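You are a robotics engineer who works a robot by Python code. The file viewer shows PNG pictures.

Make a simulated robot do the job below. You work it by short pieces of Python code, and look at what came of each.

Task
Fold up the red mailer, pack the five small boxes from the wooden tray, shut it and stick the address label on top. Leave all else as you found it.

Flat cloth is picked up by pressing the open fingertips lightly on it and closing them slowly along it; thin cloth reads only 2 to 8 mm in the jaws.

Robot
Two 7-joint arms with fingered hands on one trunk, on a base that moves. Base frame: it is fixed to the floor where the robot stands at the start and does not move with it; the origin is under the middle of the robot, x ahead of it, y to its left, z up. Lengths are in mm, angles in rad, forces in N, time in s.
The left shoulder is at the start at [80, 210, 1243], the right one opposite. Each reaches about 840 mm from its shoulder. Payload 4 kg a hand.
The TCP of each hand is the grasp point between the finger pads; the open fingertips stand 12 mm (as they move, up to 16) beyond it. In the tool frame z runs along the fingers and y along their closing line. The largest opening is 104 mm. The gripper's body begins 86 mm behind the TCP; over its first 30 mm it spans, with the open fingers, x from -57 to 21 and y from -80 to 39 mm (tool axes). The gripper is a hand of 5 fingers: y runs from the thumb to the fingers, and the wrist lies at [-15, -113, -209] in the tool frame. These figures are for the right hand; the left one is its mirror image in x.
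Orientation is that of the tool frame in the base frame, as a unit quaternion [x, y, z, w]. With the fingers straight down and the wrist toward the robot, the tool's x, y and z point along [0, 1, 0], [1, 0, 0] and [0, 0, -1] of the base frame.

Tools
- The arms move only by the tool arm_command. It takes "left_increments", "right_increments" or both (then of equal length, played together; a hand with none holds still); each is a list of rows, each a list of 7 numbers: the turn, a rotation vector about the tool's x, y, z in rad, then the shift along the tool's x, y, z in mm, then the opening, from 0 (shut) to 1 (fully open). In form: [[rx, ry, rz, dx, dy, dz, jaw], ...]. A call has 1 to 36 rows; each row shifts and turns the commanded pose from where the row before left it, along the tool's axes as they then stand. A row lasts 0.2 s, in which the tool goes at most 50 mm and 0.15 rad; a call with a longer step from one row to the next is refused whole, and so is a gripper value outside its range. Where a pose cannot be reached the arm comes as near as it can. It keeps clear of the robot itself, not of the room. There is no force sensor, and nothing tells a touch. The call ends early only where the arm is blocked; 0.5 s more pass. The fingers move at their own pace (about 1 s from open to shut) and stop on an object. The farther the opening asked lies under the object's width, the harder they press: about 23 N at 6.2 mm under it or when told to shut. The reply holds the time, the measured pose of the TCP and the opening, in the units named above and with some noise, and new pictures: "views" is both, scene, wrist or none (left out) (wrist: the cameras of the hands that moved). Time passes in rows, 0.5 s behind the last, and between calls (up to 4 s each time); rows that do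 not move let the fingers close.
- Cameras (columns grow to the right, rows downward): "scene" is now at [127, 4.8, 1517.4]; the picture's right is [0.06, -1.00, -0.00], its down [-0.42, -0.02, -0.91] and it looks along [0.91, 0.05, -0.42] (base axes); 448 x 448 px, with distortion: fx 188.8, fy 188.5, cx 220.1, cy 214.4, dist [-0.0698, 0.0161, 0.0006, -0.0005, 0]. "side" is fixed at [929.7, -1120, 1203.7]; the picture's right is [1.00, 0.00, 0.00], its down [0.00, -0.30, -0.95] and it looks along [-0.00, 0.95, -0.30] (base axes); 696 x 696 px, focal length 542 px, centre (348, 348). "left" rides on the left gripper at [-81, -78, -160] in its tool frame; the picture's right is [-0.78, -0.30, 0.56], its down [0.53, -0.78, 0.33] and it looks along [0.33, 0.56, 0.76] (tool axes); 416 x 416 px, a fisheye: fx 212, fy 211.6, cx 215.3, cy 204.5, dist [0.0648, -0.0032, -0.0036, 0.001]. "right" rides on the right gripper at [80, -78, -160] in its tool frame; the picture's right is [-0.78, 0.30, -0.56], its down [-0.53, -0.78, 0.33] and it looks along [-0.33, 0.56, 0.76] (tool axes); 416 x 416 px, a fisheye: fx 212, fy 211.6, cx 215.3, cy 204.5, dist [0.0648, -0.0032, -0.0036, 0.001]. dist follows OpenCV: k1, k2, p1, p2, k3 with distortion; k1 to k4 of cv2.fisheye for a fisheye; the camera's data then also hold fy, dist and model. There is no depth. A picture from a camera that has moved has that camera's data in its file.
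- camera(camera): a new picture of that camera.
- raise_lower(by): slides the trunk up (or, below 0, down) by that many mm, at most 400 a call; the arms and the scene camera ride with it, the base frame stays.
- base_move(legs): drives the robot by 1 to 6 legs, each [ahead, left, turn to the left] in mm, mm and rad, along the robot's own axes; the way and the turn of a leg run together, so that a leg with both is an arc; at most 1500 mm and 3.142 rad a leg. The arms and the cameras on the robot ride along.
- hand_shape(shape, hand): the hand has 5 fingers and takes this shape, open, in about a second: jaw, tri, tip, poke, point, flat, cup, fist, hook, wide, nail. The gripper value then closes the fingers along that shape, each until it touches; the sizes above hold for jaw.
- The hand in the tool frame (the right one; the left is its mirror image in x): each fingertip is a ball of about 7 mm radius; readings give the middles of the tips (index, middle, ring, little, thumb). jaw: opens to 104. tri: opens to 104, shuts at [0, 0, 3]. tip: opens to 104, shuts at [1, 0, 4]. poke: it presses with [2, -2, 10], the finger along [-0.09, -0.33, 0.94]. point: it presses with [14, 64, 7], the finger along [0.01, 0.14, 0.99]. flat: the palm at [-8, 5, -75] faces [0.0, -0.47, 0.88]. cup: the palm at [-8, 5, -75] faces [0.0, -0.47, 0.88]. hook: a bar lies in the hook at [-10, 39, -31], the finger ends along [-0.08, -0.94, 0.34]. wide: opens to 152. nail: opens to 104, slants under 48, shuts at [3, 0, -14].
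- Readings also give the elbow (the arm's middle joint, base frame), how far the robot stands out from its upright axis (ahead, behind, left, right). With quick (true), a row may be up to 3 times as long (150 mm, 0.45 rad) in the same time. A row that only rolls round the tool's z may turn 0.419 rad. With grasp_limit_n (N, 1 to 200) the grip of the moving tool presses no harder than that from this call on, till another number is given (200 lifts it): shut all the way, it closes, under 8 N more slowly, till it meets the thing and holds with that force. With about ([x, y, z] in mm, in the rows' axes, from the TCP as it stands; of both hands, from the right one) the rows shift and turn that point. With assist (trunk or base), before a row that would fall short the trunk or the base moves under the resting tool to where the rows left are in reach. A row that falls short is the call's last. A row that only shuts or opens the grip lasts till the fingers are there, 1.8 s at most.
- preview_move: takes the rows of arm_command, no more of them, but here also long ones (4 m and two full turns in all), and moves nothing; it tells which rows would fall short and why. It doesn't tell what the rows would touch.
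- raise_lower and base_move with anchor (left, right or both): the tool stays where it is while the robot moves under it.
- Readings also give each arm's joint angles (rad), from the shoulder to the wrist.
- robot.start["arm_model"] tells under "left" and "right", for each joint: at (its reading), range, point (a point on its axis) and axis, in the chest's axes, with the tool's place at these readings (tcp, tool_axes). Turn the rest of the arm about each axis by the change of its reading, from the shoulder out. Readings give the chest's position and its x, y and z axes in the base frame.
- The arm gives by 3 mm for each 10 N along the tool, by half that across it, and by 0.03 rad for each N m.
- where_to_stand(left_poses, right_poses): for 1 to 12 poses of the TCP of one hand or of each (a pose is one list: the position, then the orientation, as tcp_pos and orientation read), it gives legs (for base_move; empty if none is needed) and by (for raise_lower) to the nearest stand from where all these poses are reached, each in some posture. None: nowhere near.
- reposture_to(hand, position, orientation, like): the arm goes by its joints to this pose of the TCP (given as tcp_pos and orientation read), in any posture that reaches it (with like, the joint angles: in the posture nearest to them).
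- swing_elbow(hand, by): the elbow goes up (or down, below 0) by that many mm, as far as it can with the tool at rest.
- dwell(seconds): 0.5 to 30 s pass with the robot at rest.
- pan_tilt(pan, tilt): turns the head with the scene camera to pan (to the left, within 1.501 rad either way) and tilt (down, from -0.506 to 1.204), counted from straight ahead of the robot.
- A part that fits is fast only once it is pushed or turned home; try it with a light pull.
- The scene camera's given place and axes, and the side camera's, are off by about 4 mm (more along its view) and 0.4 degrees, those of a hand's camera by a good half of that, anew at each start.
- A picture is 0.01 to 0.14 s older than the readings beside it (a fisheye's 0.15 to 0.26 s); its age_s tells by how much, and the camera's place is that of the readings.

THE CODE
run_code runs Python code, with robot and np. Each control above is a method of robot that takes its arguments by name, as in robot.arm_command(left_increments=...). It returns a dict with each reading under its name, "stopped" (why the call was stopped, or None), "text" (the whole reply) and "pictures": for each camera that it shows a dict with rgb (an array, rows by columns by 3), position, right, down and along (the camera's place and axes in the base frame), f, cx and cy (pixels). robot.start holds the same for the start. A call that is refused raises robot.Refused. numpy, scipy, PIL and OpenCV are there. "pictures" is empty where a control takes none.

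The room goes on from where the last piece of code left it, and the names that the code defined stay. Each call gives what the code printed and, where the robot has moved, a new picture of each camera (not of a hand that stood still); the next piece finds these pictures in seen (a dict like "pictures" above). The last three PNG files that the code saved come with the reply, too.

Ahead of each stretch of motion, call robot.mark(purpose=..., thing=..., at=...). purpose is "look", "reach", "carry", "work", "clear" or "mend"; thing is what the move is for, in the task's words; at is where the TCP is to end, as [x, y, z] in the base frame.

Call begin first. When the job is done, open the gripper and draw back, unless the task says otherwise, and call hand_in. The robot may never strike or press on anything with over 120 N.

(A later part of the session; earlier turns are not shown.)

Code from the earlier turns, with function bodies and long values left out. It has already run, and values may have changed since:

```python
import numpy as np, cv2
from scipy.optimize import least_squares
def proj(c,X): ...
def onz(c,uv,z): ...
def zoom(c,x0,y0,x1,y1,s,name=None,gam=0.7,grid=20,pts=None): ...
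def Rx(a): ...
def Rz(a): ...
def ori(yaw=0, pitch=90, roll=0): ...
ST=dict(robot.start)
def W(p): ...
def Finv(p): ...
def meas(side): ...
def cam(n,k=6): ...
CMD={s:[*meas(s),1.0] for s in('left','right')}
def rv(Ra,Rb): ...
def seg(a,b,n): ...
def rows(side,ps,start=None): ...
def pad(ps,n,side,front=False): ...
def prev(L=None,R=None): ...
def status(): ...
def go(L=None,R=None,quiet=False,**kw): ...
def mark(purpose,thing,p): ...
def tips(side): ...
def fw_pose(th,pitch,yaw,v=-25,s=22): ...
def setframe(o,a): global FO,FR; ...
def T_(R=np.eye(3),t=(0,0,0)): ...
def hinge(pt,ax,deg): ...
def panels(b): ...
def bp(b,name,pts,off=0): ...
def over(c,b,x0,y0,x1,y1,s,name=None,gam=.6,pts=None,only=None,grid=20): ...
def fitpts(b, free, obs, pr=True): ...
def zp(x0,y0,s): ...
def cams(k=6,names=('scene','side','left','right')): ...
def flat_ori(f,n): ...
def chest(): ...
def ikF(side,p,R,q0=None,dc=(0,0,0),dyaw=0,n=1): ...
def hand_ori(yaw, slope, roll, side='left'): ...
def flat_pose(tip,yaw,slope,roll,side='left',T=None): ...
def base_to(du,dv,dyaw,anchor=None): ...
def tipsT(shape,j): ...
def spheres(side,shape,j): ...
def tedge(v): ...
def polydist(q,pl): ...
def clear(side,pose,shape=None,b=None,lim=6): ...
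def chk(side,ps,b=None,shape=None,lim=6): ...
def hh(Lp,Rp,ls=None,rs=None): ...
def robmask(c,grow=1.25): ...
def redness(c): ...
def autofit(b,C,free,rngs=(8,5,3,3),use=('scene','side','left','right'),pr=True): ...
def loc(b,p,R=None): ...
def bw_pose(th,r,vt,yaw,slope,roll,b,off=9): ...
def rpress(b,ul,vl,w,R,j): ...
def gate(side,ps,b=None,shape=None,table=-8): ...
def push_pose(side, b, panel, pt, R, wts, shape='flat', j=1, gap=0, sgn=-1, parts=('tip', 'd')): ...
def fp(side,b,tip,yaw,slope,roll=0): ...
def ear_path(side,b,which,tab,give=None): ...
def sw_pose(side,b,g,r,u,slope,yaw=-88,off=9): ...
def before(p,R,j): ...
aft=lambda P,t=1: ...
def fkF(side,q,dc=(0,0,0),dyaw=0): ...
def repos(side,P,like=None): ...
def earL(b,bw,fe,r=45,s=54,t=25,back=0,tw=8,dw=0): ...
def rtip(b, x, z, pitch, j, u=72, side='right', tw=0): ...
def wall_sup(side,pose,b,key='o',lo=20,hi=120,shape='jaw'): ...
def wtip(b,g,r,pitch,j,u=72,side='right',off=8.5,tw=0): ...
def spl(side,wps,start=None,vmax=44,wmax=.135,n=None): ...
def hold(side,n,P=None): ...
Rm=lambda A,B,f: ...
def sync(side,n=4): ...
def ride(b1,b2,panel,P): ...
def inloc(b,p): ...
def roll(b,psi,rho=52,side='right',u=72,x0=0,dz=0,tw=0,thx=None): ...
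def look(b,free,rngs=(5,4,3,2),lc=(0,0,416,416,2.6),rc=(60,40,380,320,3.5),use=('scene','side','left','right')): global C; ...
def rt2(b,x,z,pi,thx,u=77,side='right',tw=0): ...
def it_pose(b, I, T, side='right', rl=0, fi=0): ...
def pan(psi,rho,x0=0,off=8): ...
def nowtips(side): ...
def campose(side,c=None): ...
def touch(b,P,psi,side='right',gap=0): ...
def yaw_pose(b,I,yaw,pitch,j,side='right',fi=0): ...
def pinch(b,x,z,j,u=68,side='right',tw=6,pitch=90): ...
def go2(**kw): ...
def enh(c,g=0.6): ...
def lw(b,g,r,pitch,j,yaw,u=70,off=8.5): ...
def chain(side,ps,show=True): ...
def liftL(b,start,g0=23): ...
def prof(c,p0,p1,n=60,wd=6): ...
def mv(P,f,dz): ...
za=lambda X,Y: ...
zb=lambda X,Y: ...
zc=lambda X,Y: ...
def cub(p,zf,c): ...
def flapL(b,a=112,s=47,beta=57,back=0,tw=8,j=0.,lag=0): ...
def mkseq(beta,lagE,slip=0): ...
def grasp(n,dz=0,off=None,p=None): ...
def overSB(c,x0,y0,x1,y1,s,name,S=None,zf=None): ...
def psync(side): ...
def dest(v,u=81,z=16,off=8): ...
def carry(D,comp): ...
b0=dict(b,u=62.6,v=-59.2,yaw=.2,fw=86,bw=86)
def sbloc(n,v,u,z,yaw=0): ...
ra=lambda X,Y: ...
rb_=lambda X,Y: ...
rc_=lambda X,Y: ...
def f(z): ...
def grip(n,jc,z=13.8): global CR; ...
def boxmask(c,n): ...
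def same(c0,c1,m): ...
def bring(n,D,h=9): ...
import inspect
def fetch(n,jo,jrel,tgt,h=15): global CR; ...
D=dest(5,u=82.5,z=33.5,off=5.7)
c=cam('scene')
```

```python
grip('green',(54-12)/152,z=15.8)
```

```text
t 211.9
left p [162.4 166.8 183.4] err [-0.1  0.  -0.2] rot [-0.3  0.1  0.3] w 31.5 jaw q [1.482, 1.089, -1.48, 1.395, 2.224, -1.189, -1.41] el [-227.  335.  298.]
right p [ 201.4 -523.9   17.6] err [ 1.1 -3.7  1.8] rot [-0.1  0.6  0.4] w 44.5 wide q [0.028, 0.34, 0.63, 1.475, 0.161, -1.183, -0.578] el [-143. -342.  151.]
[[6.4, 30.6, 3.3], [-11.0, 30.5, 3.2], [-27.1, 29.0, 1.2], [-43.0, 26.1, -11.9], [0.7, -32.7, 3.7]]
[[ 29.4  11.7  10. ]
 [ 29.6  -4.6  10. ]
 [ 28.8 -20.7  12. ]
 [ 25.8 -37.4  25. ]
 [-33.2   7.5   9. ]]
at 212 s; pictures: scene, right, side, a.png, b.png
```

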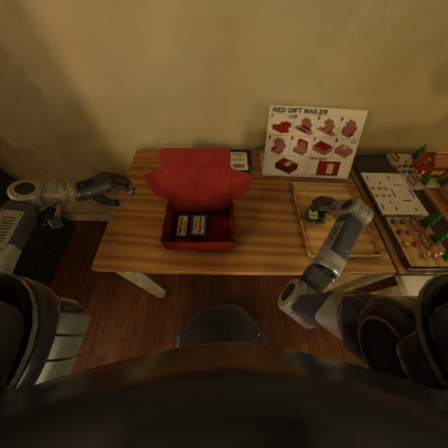

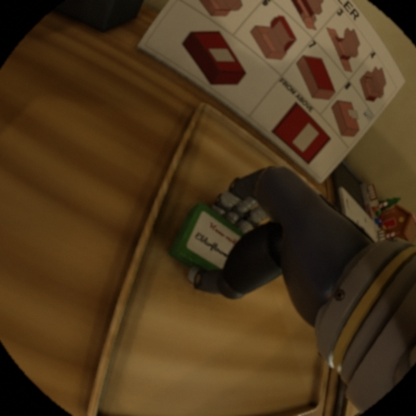

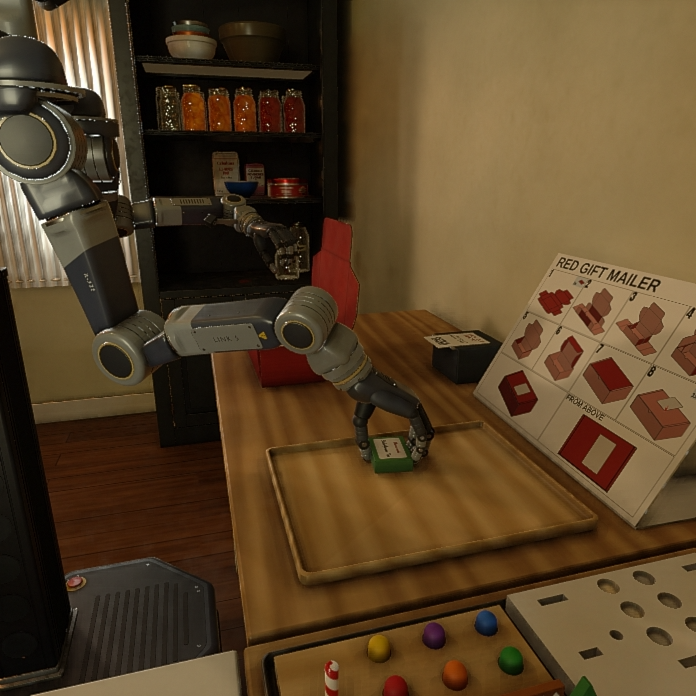

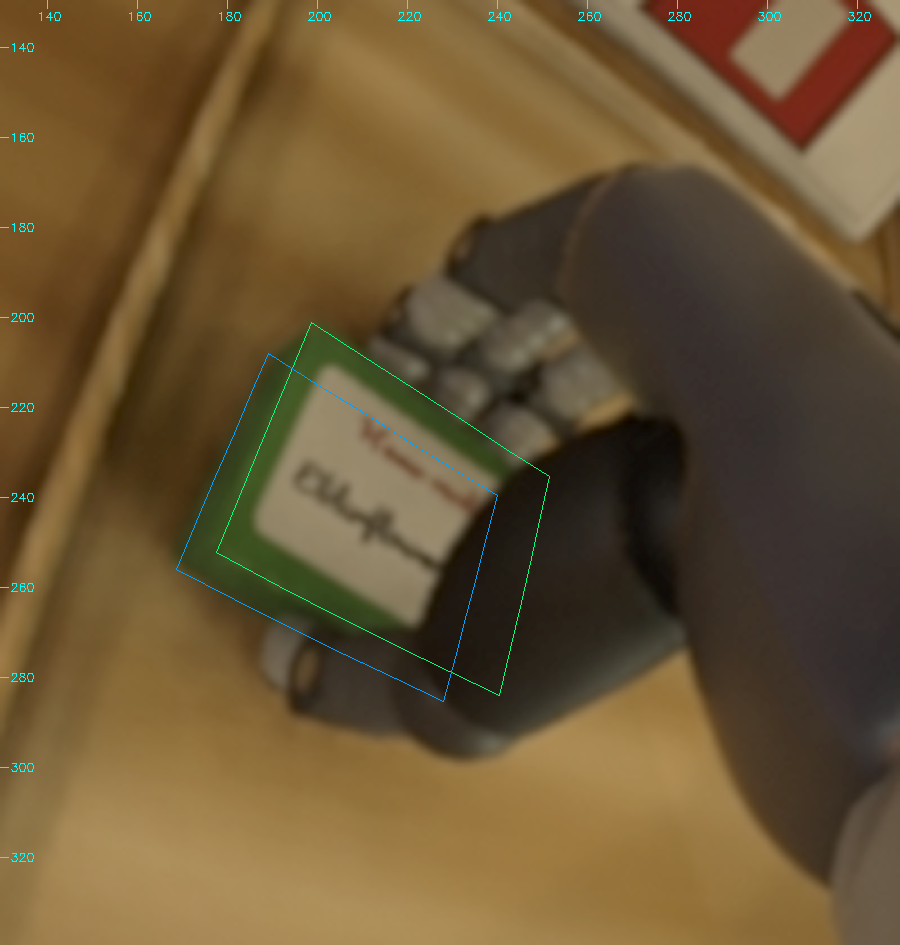

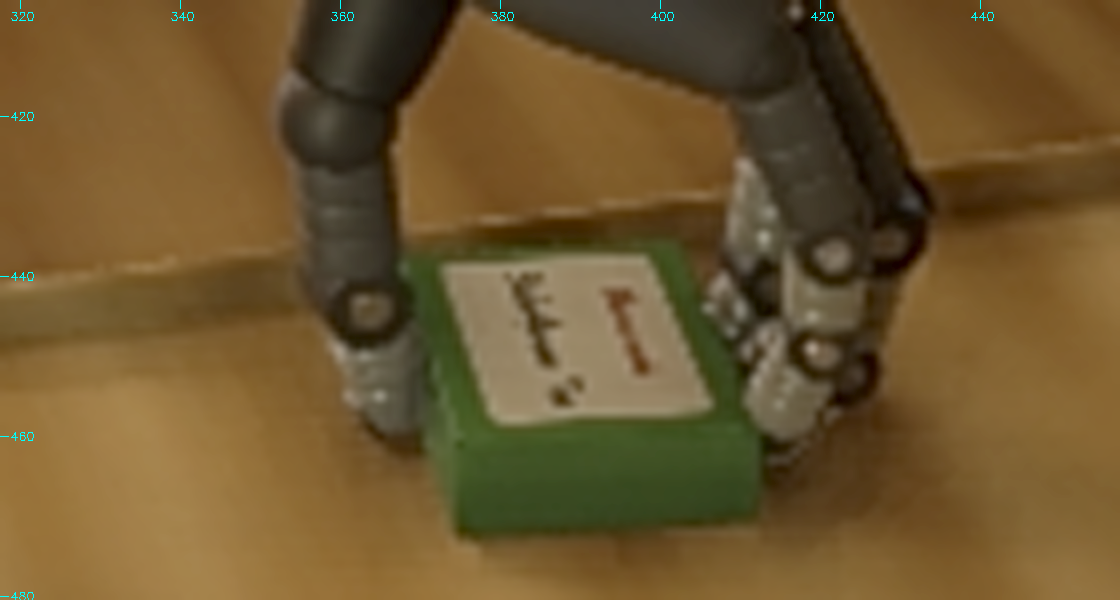

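```python
D=dest(-62,u=82,z=16,off=4.5)
for dz in (0,10,30,60,90):
    for j in (.45,.62): print(dz,j,clear('right',(D[0]+[0,0,dz],D[1],j),'jaw',b0,12))
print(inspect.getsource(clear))
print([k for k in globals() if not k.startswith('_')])
```

```text
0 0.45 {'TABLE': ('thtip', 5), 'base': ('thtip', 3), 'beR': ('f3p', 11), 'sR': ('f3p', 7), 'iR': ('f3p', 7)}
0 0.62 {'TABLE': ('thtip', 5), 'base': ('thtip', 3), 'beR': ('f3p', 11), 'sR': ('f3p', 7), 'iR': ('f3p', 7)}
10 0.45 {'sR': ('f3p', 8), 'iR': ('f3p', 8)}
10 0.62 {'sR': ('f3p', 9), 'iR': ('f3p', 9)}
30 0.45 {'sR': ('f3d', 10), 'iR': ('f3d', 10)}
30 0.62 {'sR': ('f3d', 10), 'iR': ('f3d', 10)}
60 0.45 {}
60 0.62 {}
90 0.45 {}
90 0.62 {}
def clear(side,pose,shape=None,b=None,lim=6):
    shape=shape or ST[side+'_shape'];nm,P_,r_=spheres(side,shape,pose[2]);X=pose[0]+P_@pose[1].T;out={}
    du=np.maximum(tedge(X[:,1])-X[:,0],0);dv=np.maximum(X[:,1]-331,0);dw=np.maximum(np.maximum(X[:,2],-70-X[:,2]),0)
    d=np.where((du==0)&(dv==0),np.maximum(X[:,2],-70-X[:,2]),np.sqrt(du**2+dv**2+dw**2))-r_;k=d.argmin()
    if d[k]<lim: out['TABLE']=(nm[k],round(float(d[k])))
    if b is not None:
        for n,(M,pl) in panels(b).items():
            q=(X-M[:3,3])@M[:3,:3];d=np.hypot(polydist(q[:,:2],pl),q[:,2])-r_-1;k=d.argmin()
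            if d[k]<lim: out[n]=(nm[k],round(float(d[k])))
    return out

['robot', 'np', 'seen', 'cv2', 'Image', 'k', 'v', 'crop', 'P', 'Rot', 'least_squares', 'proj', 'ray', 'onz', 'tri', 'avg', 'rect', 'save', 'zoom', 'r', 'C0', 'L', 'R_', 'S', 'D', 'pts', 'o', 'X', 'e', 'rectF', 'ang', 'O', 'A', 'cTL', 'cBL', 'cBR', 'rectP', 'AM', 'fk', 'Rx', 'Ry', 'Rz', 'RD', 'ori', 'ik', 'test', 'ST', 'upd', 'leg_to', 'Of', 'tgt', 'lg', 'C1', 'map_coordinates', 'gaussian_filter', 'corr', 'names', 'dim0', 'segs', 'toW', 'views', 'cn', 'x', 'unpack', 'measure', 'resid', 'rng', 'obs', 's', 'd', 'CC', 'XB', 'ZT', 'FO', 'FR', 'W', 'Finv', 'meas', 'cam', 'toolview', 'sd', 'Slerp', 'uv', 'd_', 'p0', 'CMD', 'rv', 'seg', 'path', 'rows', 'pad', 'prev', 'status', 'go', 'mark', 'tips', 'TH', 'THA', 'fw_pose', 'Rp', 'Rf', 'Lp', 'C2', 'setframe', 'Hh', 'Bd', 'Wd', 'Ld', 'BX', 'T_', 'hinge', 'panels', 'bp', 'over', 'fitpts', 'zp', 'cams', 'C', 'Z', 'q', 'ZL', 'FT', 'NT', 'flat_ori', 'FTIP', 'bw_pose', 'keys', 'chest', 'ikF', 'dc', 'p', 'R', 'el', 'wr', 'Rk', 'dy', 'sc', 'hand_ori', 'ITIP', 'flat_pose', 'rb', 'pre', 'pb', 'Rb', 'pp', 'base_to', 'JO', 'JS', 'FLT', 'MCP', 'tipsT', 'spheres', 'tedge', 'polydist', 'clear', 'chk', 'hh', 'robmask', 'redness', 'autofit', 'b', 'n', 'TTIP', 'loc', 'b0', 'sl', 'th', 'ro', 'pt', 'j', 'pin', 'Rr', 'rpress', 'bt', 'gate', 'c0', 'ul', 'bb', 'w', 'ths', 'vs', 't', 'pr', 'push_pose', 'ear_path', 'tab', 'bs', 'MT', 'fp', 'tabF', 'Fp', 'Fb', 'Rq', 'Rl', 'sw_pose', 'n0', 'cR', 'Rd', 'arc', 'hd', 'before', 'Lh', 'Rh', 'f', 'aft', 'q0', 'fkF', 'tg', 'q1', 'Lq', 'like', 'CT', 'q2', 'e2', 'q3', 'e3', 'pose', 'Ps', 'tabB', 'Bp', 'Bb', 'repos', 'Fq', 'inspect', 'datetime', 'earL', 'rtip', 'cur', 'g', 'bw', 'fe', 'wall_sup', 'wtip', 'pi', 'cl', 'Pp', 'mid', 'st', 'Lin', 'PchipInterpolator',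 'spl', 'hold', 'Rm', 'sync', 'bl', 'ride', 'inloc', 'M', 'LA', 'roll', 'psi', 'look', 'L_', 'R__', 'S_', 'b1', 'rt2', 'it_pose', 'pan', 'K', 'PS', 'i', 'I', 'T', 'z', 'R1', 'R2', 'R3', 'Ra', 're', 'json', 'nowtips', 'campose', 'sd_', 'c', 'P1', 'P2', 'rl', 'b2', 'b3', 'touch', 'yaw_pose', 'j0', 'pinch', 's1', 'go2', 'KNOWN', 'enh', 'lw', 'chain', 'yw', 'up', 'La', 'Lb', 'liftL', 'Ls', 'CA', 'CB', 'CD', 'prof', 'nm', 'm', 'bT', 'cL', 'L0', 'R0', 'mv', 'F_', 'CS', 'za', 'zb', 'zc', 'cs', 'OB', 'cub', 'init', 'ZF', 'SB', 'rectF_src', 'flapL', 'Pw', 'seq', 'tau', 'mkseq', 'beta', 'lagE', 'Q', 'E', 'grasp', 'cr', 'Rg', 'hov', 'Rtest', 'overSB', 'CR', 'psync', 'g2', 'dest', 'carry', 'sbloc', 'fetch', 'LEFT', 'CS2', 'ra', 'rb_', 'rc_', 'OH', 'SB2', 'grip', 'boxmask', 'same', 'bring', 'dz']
at 212 s; pictures: none, as the robot has not moved
```

```python
bring('green',D,h=11)
```

```text
match 0.86 [[5.4, 28.5, 4.4], [-11.0, 30.5, 3.2], [-28.3, 29.1, 0.9], [-42.5, 25.9, -11.8], [-0.6, -34.9, 3.1]]
t 215.7
left p [162.4 167.3 183.3] err [-0.1  0.6 -0.3] rot [-0.4  0.1  0.3] w 31.5 jaw q [1.482, 1.087, -1.48, 1.395, 2.222, -1.187, -1.414] el [-228.  332.  298.]
right p [ 141.9 -111.7   29.8] err [-1.9  5.7  2.8] rot [-0.2  0.7  0.1] w 45.1 wide q [-0.785, 0.237, 0.087, 1.576, -0.438, -1.286, 0.707] el [-198. -315.  146.]
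[[7.3, 29.5, 4.3], [-10.4, 29.0, 4.0], [-27.1, 29.6, 0.1], [-42.5, 25.9, -11.8], [0.2, -34.3, 3.0]] match 0.28
at 216 s; pictures: scene, right, side, a.png, b.png
```

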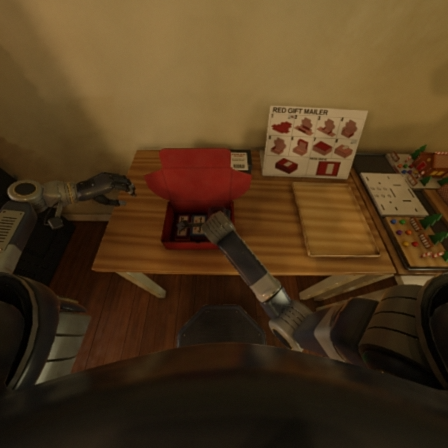

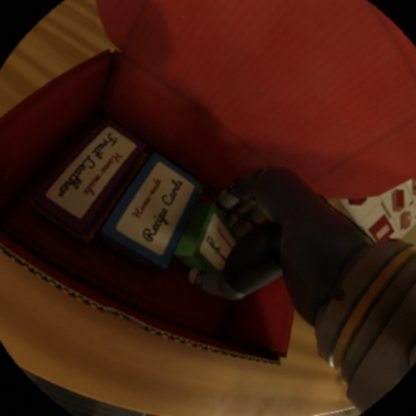

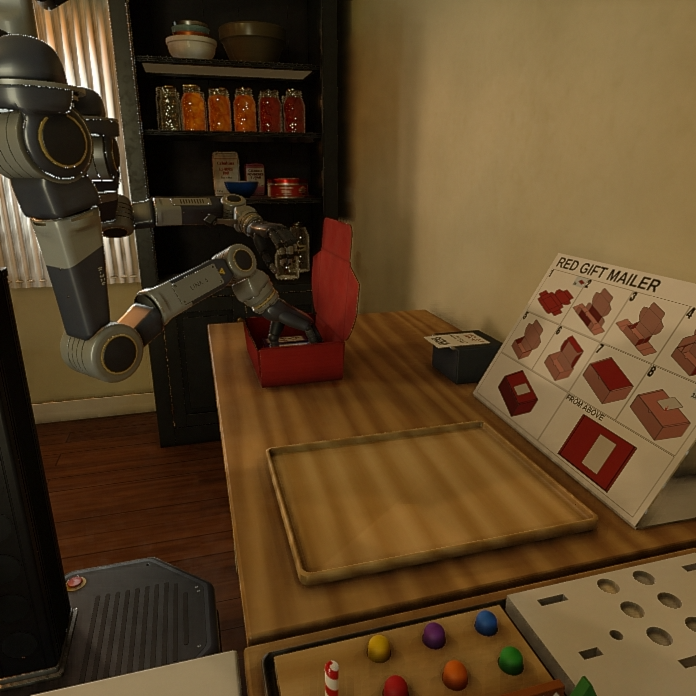

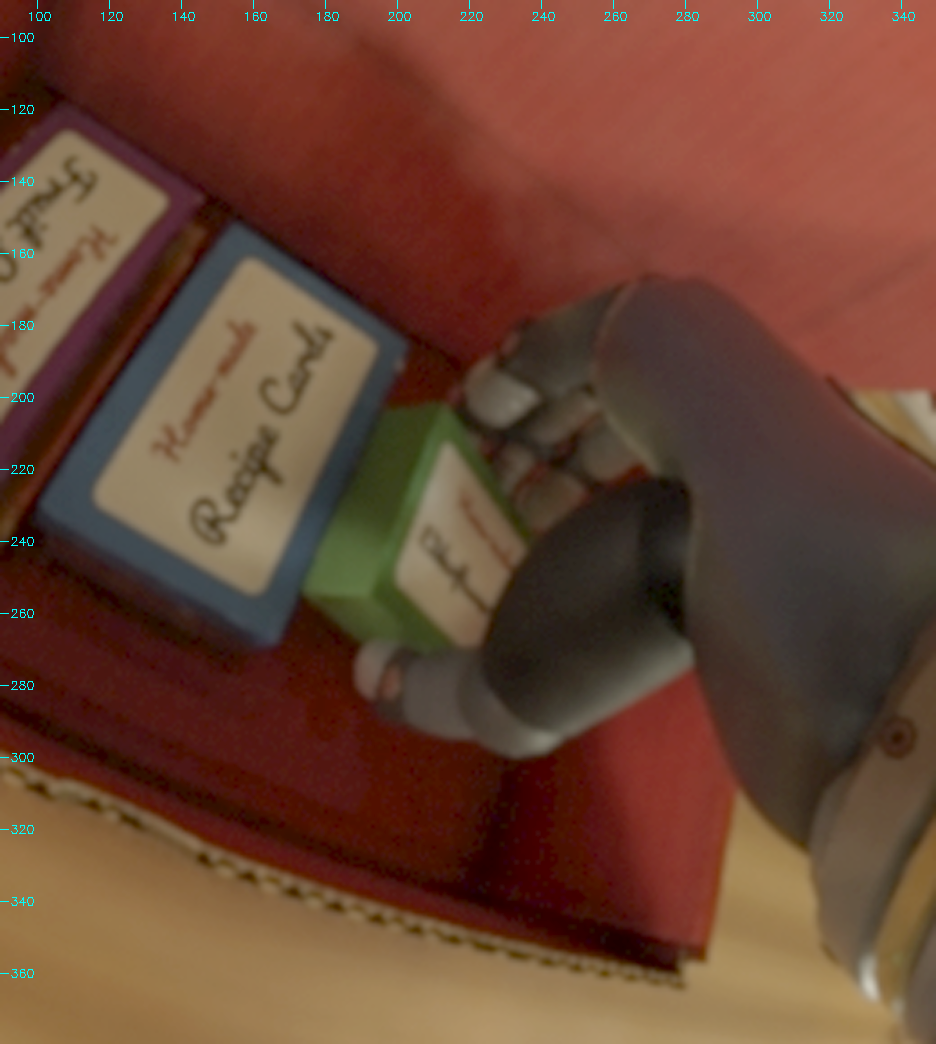

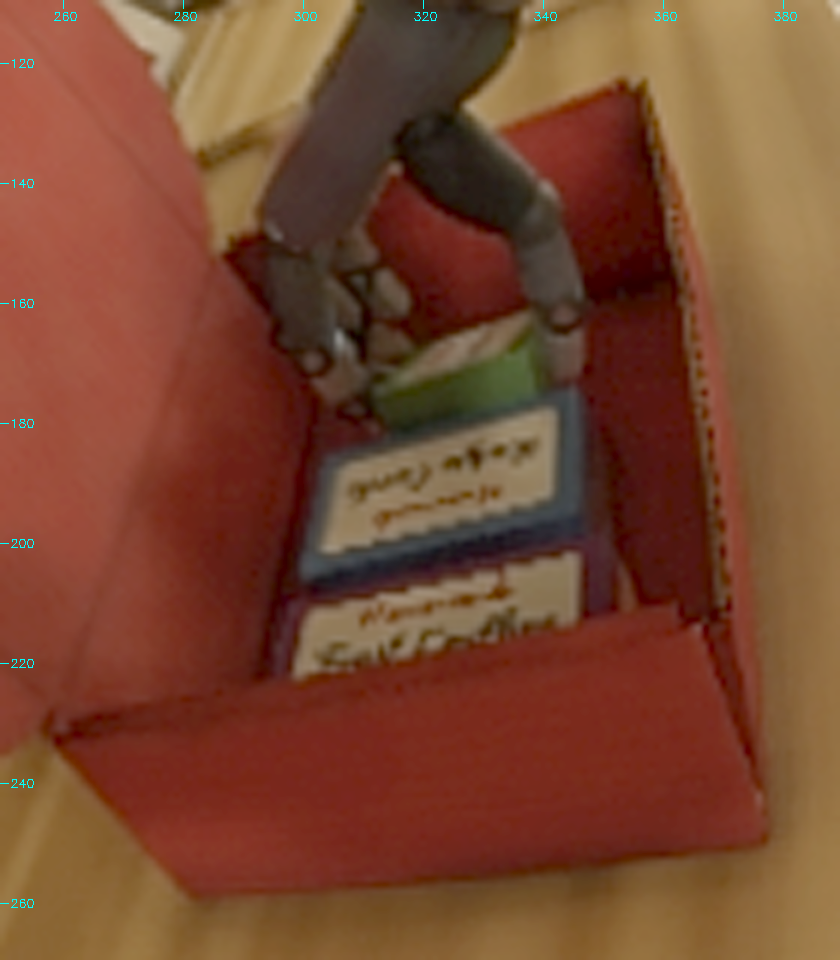

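```python
C=cams(8)
zoom(enh(C['right'],.7),150,180,270,290,9,'a.png',grid=10);zoom(enh(C['left'],.7),290,145,360,200,14,'b.png',grid=10)
print(ST['right_fingertips'],nowtips('right').round(1))
```

```text
[[7.3, 29.5, 4.3], [-10.4, 29.0, 4.0], [-27.1, 29.6, 0.1], [-42.5, 25.9, -11.8], [0.2, -34.3, 3.0]] [[ 172.5 -107.8   25. ]
 [ 173.1 -126.8   25. ]
 [ 172.6 -142.3   29. ]
 [ 169.2 -157.    41. ]
 [ 109.8 -115.    25. ]]
at 216 s; pictures: scene, side, a.png, b.png
```

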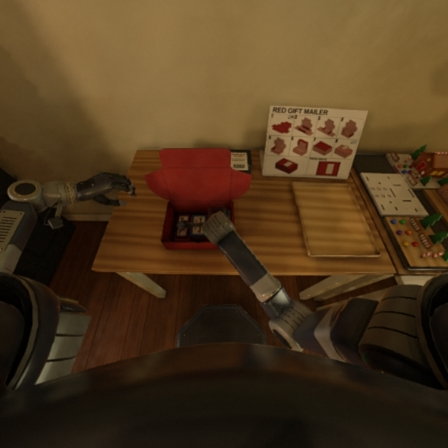

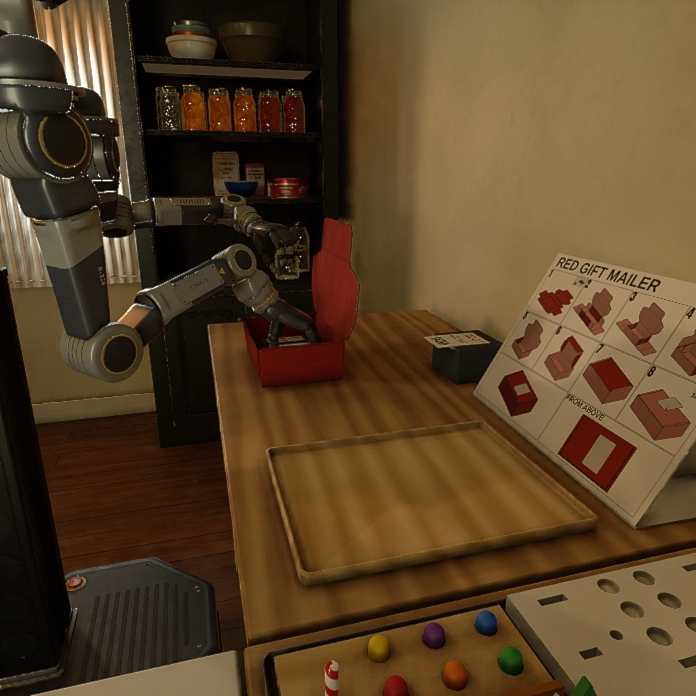

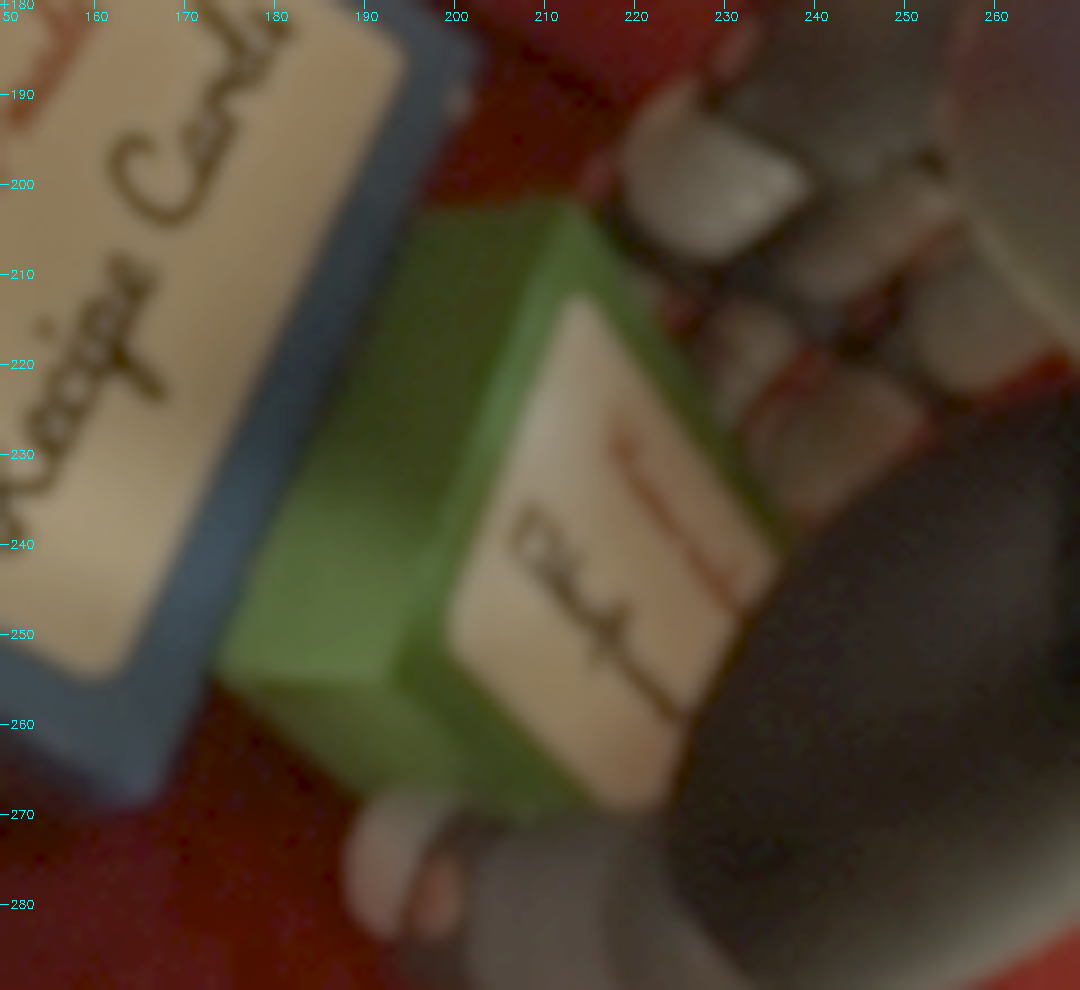

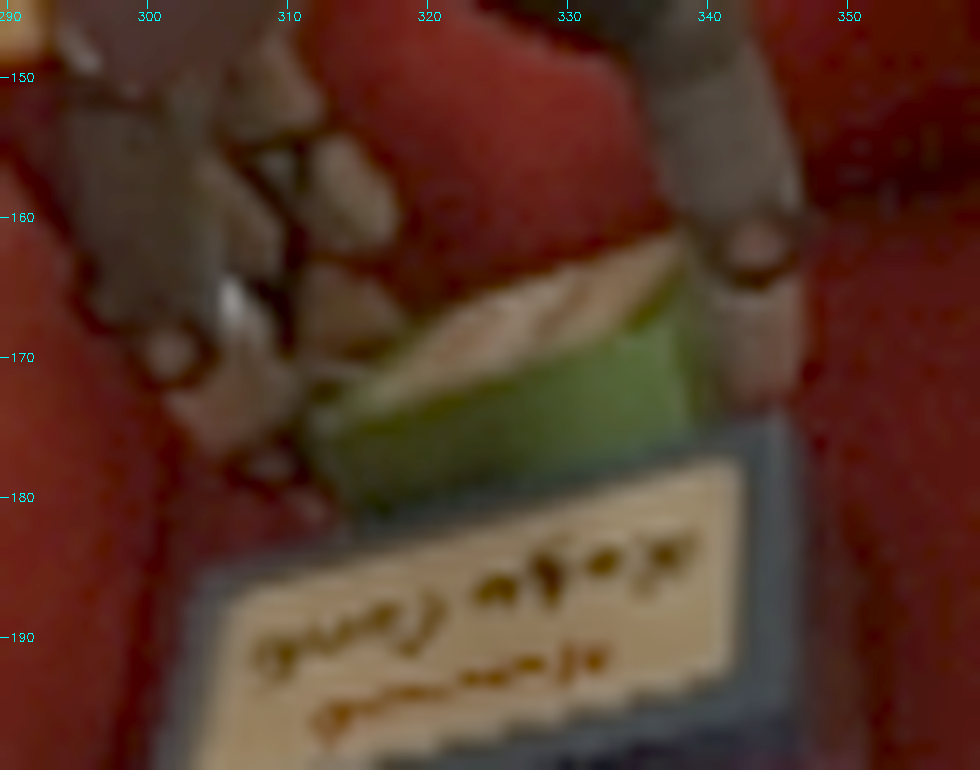

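```python
def gcor(x,s,dim=(50.5,66,19.3)):
    return x[:3]+(np.array(s)*np.array(dim)/2)@(Rz(x[3])@Rx(x[4])).T
ob=[('right',(1,1,1),(212.5,201.5)),('right',(-1,1,1),(192.5,255)),('right',(-1,1,-1),(173,254.3)),('right',(1,1,-1),(196,203)),('left',(-1,1,1),(336,167.5)),('left',(1,1,1),(312,175.5))]
for dim in ((50.5,66,19.3),(54,68.6,19.3)):
    f=lambda x:np.concatenate([proj(C[c],W(gcor(x,s,dim)))[0]-uv for c,s,uv in ob])
    s=least_squares(f,[143,-116,25,0,25]);print(s.x.round(1),np.abs(s.fun).max().round(1))
    for sg in ((1,1,1),(1,1,-1),(1,-1,-1),(1,-1,1)): print(sg,inloc(b0,gcor(s.x,sg,dim)).round(1))
for uv in ((203,185),(166,269)): print(inloc(b0,Finv(onz(C['right'],uv,835))).round(1))
```

```text
[ 139.4 -115.7   29.3    0.2   25.1] 1.3
(1, 1, 1) [101.9 -31.   52.1]
(1, 1, -1) [101.9 -22.8  34.6]
(1, -1, -1) [101.9 -82.5   6.6]
(1, -1, 1) [101.9 -90.7  24. ]
[ 141.3 -117.9   24.6   -0.3   26.6] 1.0
(1, 1, 1) [105.8 -32.9  48.5]
(1, 1, -1) [105.8 -24.2  31.3]
(1, -1, -1) [105.3 -85.6   0.6]
(1, -1, 1) [105.3 -94.2  17.9]
[126.1 -22.6  35. ]
[ 36.7 -21.7  35. ]
at 216 s; pictures: none, as the robot has not moved
```

```python
psync('right');c=CMD['right'];p=c[0].copy()
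mark('mend','green small box',[143,-118.5,17.5])
go2(R=[(np.array([p[0]+.5,-118,p[2]+.5]),c[1],c[2]),(np.array([143,-118.3,24]),c[1],c[2]),(np.array([143,-118.3,17.5]),c[1],c[2])])
C=cams(8)
zoom(enh(C['right'],.7),90,130,330,350,4.5,'a.png');zoom(enh(C['left'],.7),270,125,380,220,9,'b.png',grid=10)
```

```text
t 216.8
left p [162.6 167.2 183.2] err [ 0.1  0.4 -0.4] rot [-0.3  0.1  0.3] w 31.5 jaw q [1.482, 1.087, -1.482, 1.395, 2.222, -1.187, -1.412] el [-228.  332.  298.]
right p [ 145.7 -120.4   17.9] err [ 2.7 -2.1  0.4] rot [-0.1  0.4 -0. ] w 42.6 wide q [-0.768, 0.215, 0.094, 1.564, -0.429, -1.248, 0.696] el [-202. -319.  141.]
at 217 s; pictures: scene, right, side, a.png, b.png
```

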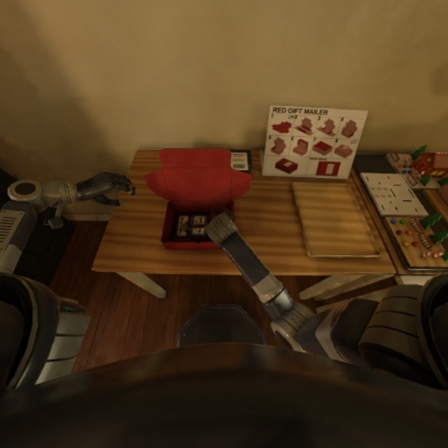

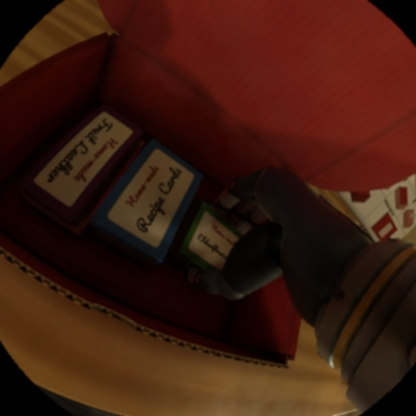

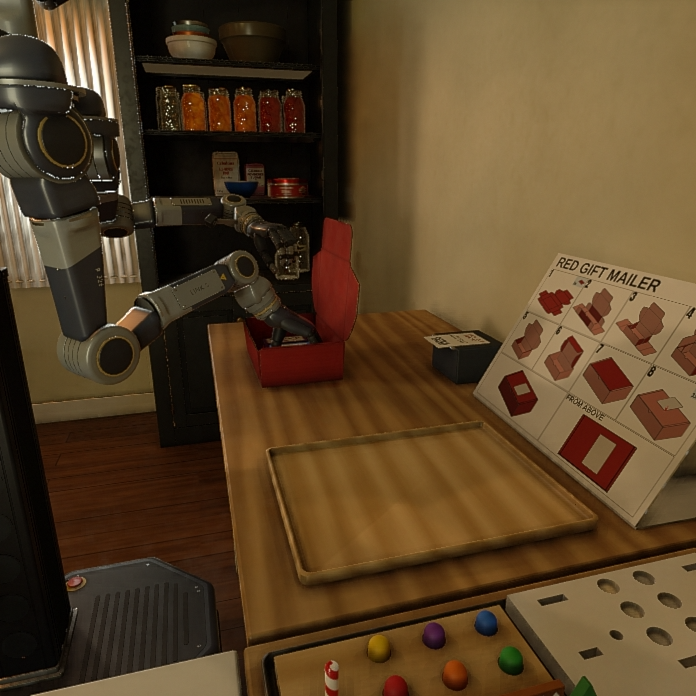

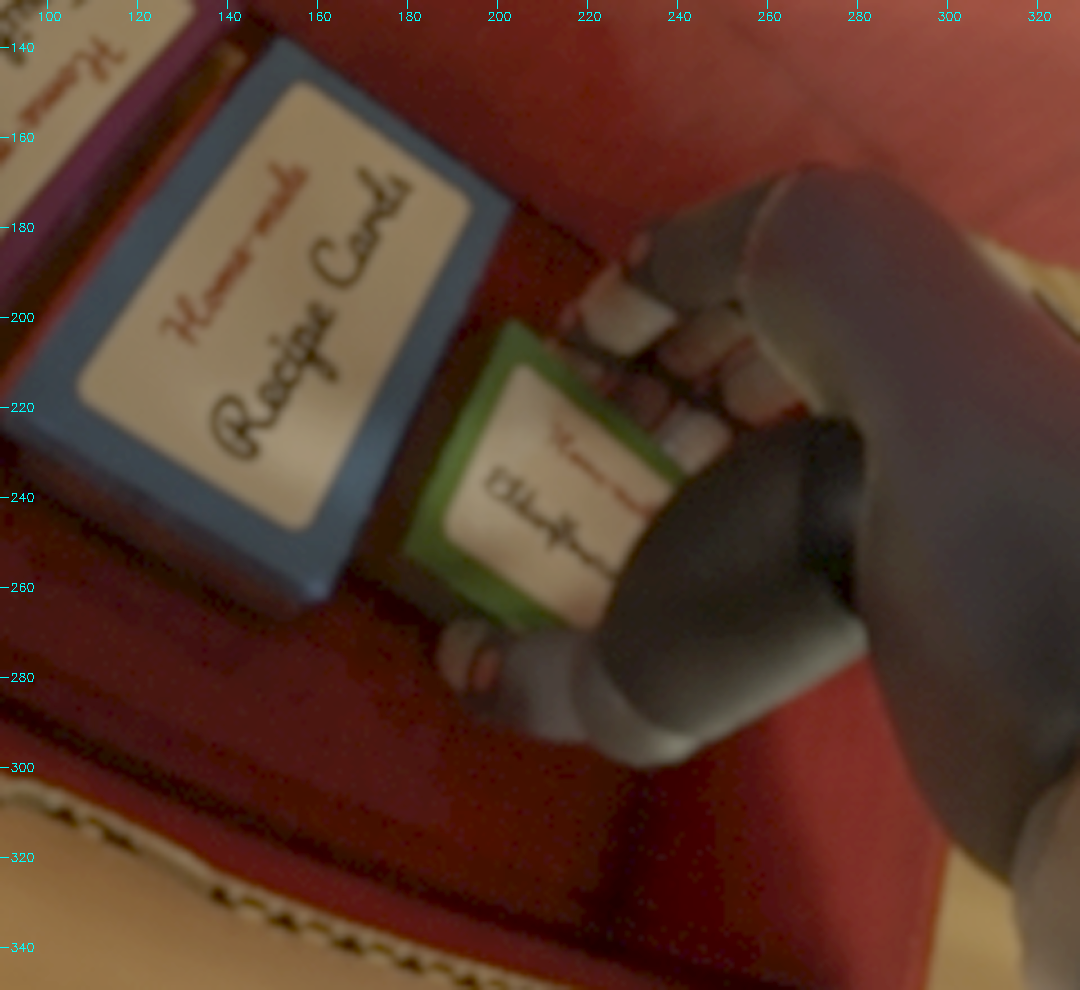

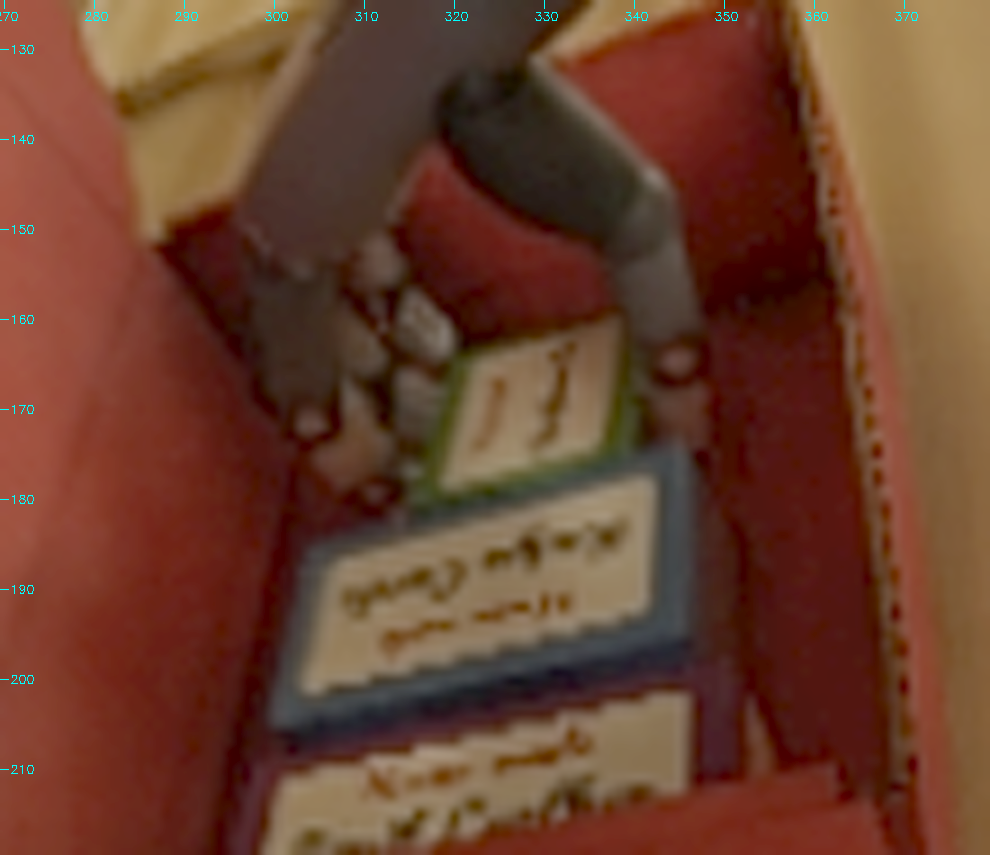

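```python
RS=104/152
def rows(side,ps,start=None):
    cur=CMD[side] if start is None else start;out=[];k=RS if ST[side+'_shape']=='wide' else 1
    for p,R,j in ps:
        out.append([float(a) for a in np.r_[rv(cur[1],R),cur[1].T@(p-cur[0]),np.clip(j*k,0,1)]]);cur=(p,R,j)
    return out
CMD['right'][2]=CMD['right'][2]/RS;print(CMD['right'][2])
C=cams(8);b0=autofit(b0,C,['u','v','yaw','bw','lid','tuck','dL','dR'],rngs=(4,3,2))
def tipat(side,X,R,j,fi=0):
    t=tipsT('jaw',j)[fi]*[-1 if side=='left' else 1,1,1];return (np.asarray(X)-R@t,R,j)
def onflap(b,side,a,s,yaw,pitch,j=.4,gap=0):
    sg=1 if side=='left' else -1
    X=bp(b,'dL' if sg>0 else 'dR',(240.3+a,sg*(114.5+s)),-8.5-gap)[0]
    return tipat(side,X,Rz(b['yaw'])@ori(-sg*yaw,pitch),j)
def th(b,t,bw=88,**k): return dict(b,bw=bw,lid=180-bw-t,**k)
for side in('right','left'):
  k='dR' if side=='right' else 'dL'
  for yw,pt in((80,48),(70,48),(80,58)):
    print(side,yw,pt);q=np.array(ST[side+'_joint angles'])
    if side=='right': q=np.array(ST['left_joint angles'])*[-1,1,-1,1,-1,1,-1]
    for t,f in((92,0),(92,30),(92,60),(92,92),(68,92),(45,92)):
        b=th(b0,t,**{k:f});P=onflap(b,side,110,52,yw,pt);q,e,el,wr=ikF(side,P[0],P[1],q)
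        print(t,f,P[0].round(),q.round(2),round(e,1),el.round(),clear(side,P,'jaw',b,6))
print([ (j['range']) for j in robot.start['arm_model']['right']['joints']] if 'joints' in robot.start['arm_model']['right'] else robot.start['arm_model']['right'])
```

```text
0.40384615384615385
{'u': '62.9±0.2', 'v': '-59.4±0.4', 'yaw': '0.5±0.1', 'bw': '86.2±0.6', 'lid': '1.1±0.9', 'tuck': '-0.5±1.6', 'dL': '-4.1±1.1', 'dR': '2.5±1.1'} {'scene': 150, 'side': 175, 'left': 147, 'right': 35} med 0.37
right 80 48
92 0 [ 245. -248.  172.] [-1.84 -0.84  1.57  1.52 -0.89  0.99  1.57] 101.8 [-192. -570.  242.] {'dR': ('f0d', -3)}
92 30 [ 218. -245.  173.] [-1.84 -0.84  1.57  1.53 -0.9   1.02  1.59] 80.9 [-192. -569.  240.] {'dR': ('f0tip', 0)}
92 60 [ 195. -230.  174.] [-1.84 -0.8   1.57  1.57 -0.96  1.02  1.63] 67.3 [-195. -560.  231.] {'dR': ('f0tip', 0)}
92 92 [ 184. -203.  174.] [-1.84 -0.72  1.57  1.62 -1.06  1.    1.68] 65.3 [-199. -544.  215.] {'dR': ('f0tip', 1)}
68 92 [ 142. -203.  145.] [-1.84 -0.64  1.57  1.58 -1.13  1.08  1.66] 31.6 [-204. -527.  201.] {'dR': ('f0tip', 0)}
45 92 [ 117. -204.  103.] [-1.84 -0.56  1.57  1.49 -1.19  1.15  1.57] 11.3 [-209. -507.  186.] {'dR': ('f0tip', 0)}
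right 70 48
92 0 [ 241. -248.  172.] [-1.84 -0.81  1.57  1.55 -0.95  0.86  1.65] 71.9 [-194. -563.  234.] {'dR': ('f0d', -5)}
92 30 [ 214. -245.  173.] [-1.84 -0.8   1.57  1.56 -0.97  0.89  1.67] 50.7 [-194. -562.  233.] {'dR': ('f0d', 0)}
92 60 [ 191. -230.  174.] [-1.84 -0.76  1.57  1.61 -1.05  0.89  1.73] 37.3 [-197. -553.  224.] {'dR': ('f0tip', 0)}
92 92 [ 180. -203.  174.] [-1.84 -0.68  1.57  1.66 -1.17  0.87  1.79] 35.9 [-202. -535.  207.] {'dR': ('f0tip', 1)}
68 92 [ 138. -204.  145.] [-1.84 -0.61  1.57  1.63 -1.23  0.95  1.76] 1.0 [-206. -519.  195.] {'dR': ('f0tip', 0)}
45 92 [ 113. -204.  103.] [-1.67 -0.53  1.41  1.59 -1.24  0.98  1.63] 0.0 [-236. -504.  183.] {'dR': ('f0tip', 0)}
right 80 58
92 0 [ 244. -250.  177.] [-1.84 -0.92  1.57  1.59 -1.02  0.96  1.72] 107.9 [-188. -584.  259.] {'dR': ('f0d', -2)}
92 30 [ 217. -248.  177.] [-1.84 -0.92  1.57  1.61 -1.04  0.98  1.74] 87.6 [-188. -583.  258.] {'dR': ('f0d', 0)}
92 60 [ 195. -232.  178.] [-1.84 -0.87  1.57  1.66 -1.11  0.99  1.8 ] 75.3 [-191. -575.  248.] {'dR': ('f0tip', 0)}
92 92 [ 183. -205.  179.] [-1.84 -0.79  1.57  1.72 -1.22  0.98  1.86] 75.1 [-195. -559.  230.] {'dR': ('f0tip', 1)}
68 92 [ 142. -206.  149.] [-1.84 -0.7   1.57  1.7  -1.31  1.06  1.85] 40.9 [-200. -540.  211.] {'dR': ('f1d', 0)}
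45 92 [ 117. -206.  108.] [-1.84 -0.59  1.57  1.62 -1.39  1.12  1.78] 18.0 [-207. -516.  192.] {'lid': ('f1d', 2), 'dR': ('f1d', -1)}
left 80 48
92 0 [241. 132. 172.] [ 0.87  1.13 -1.29  0.6   2.46 -1.63 -1.8 ] 0.0 [-73. 290. 307.] {'dL': ('f0d', -3)}
92 30 [214. 129. 173.] [ 1.    1.09 -1.32  0.79  2.43 -1.58 -1.75] 0.0 [-105.  303.  295.] {'dL': ('f0tip', 1)}
92 60 [192. 113. 174.] [ 1.09  1.04 -1.36  0.96  2.4  -1.51 -1.7 ] 0.0 [-132.  309.  284.] {'dL': ('f0tip', 1)}
92 92 [181.  86. 174.] [ 1.14  1.   -1.39  1.1   2.38 -1.43 -1.65] 0.0 [-145.  308.  275.] {'dL': ('f0tip', 1)}
68 92 [140.  86. 145.] [ 1.29  0.92 -1.47  1.21  2.32 -1.43 -1.69] 0.0 [-185.  305.  255.] {'dL': ('f0tip', 0)}
45 92 [115.  86. 103.] [ 1.37  0.84 -1.54  1.19  2.27 -1.45 -1.78] 0.0 [-207.  294.  239.] {'dL': ('f0tip', 0)}
left 70 48
92 0 [237. 132. 172.] [ 1.06  1.05 -1.32  0.89  2.42 -1.38 -1.69] 0.0 [-123.  306.  286.] {'dL': ('f0d', -5)}
92 30 [210. 129. 173.] [ 1.17  1.01 -1.36  1.03  2.39 -1.36 -1.65] 0.0 [-152.  312.  277.] {'dL': ('f0d', 0)}
92 60 [188. 113. 174.] [ 1.26  0.98 -1.4   1.18  2.35 -1.31 -1.61] 0.0 [-176.  313.  268.] {'dL': ('f0tip', 1)}
92 92 [177.  86. 174.] [ 1.31  0.94 -1.45  1.3   2.32 -1.24 -1.57] 0.0 [-188.  309.  260.] {'dL': ('f0tip', 0)}
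68 92 [136.  86. 145.] [ 1.47  0.86 -1.55  1.38  2.27 -1.25 -1.62] 0.0 [-229.  300.  243.] {'dL': ('f0tip', 0)}
45 92 [111.  86. 103.] [ 1.57  0.79 -1.64  1.36  2.23 -1.29 -1.72] 0.0 [-251.  285.  228.] {'dL': ('f0tip', 0)}
left 80 58
92 0 [241. 135. 177.] [ 0.92  1.2  -1.36  0.75  2.37 -1.52 -1.7 ] 0.0 [-79. 304. 326.] {'dL': ('f0d', -2)}
92 30 [214. 132. 177.] [ 1.03  1.17 -1.38  0.92  2.35 -1.48 -1.65] 0.0 [-108.  317.  318.] {'dL': ('f0d', 0)}
92 60 [192. 116. 178.] [ 1.12  1.13 -1.42  1.08  2.32 -1.42 -1.59] 0.0 [-132.  324.  309.] {'dL': ('f0tip', 1)}
92 92 [181.  89. 179.] [ 1.15  1.11 -1.44  1.21  2.3  -1.35 -1.54] 0.0 [-142.  324.  303.] {'dL': ('f0tip', 0)}
68 92 [139.  88. 149.] [ 1.3   1.03 -1.53  1.33  2.25 -1.33 -1.58] 0.0 [-182.  324.  283.] {'dL': ('f1d', 0)}
45 92 [114.  88. 108.] [ 1.38  0.95 -1.61  1.33  2.2  -1.33 -1.66] 0.0 [-206.  315.  264.] {'lid': ('f1d', 2), 'dL': ('f1d', -1)}
{'at': [0.58189, 0.66061, -0.39916, 1.96472, 0.36826, -1.89595, 0.06388], 'range': [[-1.8675, 1.8675], [-1.15192, 2.16421], [-2.56563, 2.56563], [0.03491, 2.56563], [-2.86234, 2.86234], [-2.00713, 2.00713], [-3.00197, 3.00197]], 'point': [[76.7, -209.6, 70.4], [76.9, -209.6, 0.4], [123.2, -240.0, -70.6], [214.9, -309.4, -247.4], [252.8, -296.8, -157.9], [366.9, -284.5, 10.7], [409.3, -284.5, -45.0]], 'axis': [[0.0025, -0.0003, -1.0], [-0.5496, -0.8355, -0.0011], [0.5147, -0.3375, -0.7882], [-0.2506, -0.9383, 0.2382], [0.5596, 0.0604, 0.8266], [0.0506, -0.998, 0.0386], [0.6051, -0.0001, -0.7961]], 'slides': [False, False, False, False, False, False, False], 'tcp': [481.3, -269.5, -198.0], 'tool_axes': [[0.0002, 1.0, 0.0], [1.0, -0.0002, 0.0041], [0.0041, 0.0, -1.0]]}
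at 217 s; pictures: none, as the robot has not moved
```

```python
psync('right');psync('left')
YW,PT=76,48
c=CMD['right'];p=c[0];jr=.62
rel=[(p.copy(),c[1],jr)]
bU=dict(b0,dR=0,dL=0)
P0=onflap(bU,'right',110,54,YW,PT,gap=12)
Pe=onflap(bU,'right',110,90,YW,PT,gap=22);Pf=onflap(bU,'right',112,92,YW,PT,gap=-22)
wR=[(p+[0,0,50],c[1],jr),(p+[-2,-6,96],c[1],jr),((148,-215,142),Rm(c[1],P0[1],.3),.5),(Pf[0],Rm(c[1],P0[1],.8),.4),Pe,P0]
AR=spl('right',wR,start=rel[-1],vmax=46)
chk('right',AR,b0,'jaw',8);chain('right',AR)
def arcflap(side,b,f0=0,f1=92,n=8,t0=None,t1=90,a=110,s=53):
    k='dR' if side=='right' else 'dL';t0=t0 or 180-b['bw']-b['lid'];out=[];bs=[]
    for x in np.linspace(0,1,n+1):
        bb=th(b,t0+(t1-t0)*min(1,2*x),bw=b['bw']+(88-b['bw'])*min(1,2*x),**{k:f0+(f1-f0)*x});out.append(onflap(bb,side,a,s,YW,PT));bs.append(bb)
    return out,bs
FRr,bs=arcflap('right',b0,f0=2.5)
print(robot.preview_move(right_increments=rows('right',rel+AR+FRr))['text'][:1500])
```

```text
right 0 [ 146. -120.   64.] {'sR': ('f3tip', 7), 'iR': ('f3tip', 7)}
[ 146. -120.   64.] 0.62 [-0.76  0.28  0.1   1.66 -0.42 -1.39  0.62] 0.0 [-188. -304.  146.]
[ 144. -125.  109.] 0.62 [-0.76  0.34  0.1   1.75 -0.41 -1.53  0.55] 0.0 [-174. -291.  151.]
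[ 144. -143.  125.] 0.59 [-0.7   0.28  0.13  1.87 -0.3  -1.48  0.4 ] 0.0 [-185. -306.  146.]
[ 145. -174.  133.] 0.55 [-0.61  0.18  0.19  1.98 -0.11 -1.38  0.19] 0.0 [-205. -325.  142.]
[ 147. -205.  139.] 0.52 [-0.5   0.12  0.28  2.03  0.13 -1.32 -0.06] 0.0 [-220. -336.  140.]
[ 150. -225.  146.] 0.49 [-0.41  0.1   0.35  2.03  0.38 -1.31 -0.31] 0.0 [-224. -338.  140.]
[ 160. -244.  154.] 0.47 [-0.31  0.14  0.42  1.98  0.6  -1.37 -0.54] 0.0 [-211. -333.  141.]
[ 173. -261.  162.] 0.45 [-0.21  0.23  0.47  1.88  0.77 -1.46 -0.75] 0.0 [-185. -329.  144.]
[ 190. -275.  169.] 0.44 [-0.12  0.33  0.5   1.74  0.89 -1.57 -0.92] 0.0 [-153. -329.  151.]
[ 208. -285.  173.] 0.42 [-0.05  0.44  0.51  1.58  0.97 -1.66 -1.08] 0.0 [-121. -333.  161.]
[ 226. -288.  175.] 0.4 [ 0.01  0.54  0.5   1.4   1.02 -1.72 -1.22] 0.0 [ -93. -340.  174.]
[ 250. -288.  173.] 0.4 [ 0.06  0.66  0.48  1.16  1.05 -1.76 -1.38] 0.0 [ -62. -350.  192.]
[ 269. -286.  171.] 0.4 [ 0.12  0.78  0.46  0.91  1.06 -1.8  -1.54] 0.0 [ -34. -363.  214.]
[ 259. -250.  171.] 0.4 [ 0.03  0.72  0.47  1.01  1.09 -1.77 -1.51] 0.0 [ -47. -345.  203.]
every row is in reach
right fingertips at the last pose, as now bent (base frame): [[866.0, -96.0, 986.0], [883.0, -96.0, 987.0], [900.0, -96.0, 989.0], [914.0, -106.0, 997.0], [873.0, -139.0, 948.0]]
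at 217 s; pictures: scene, side
```

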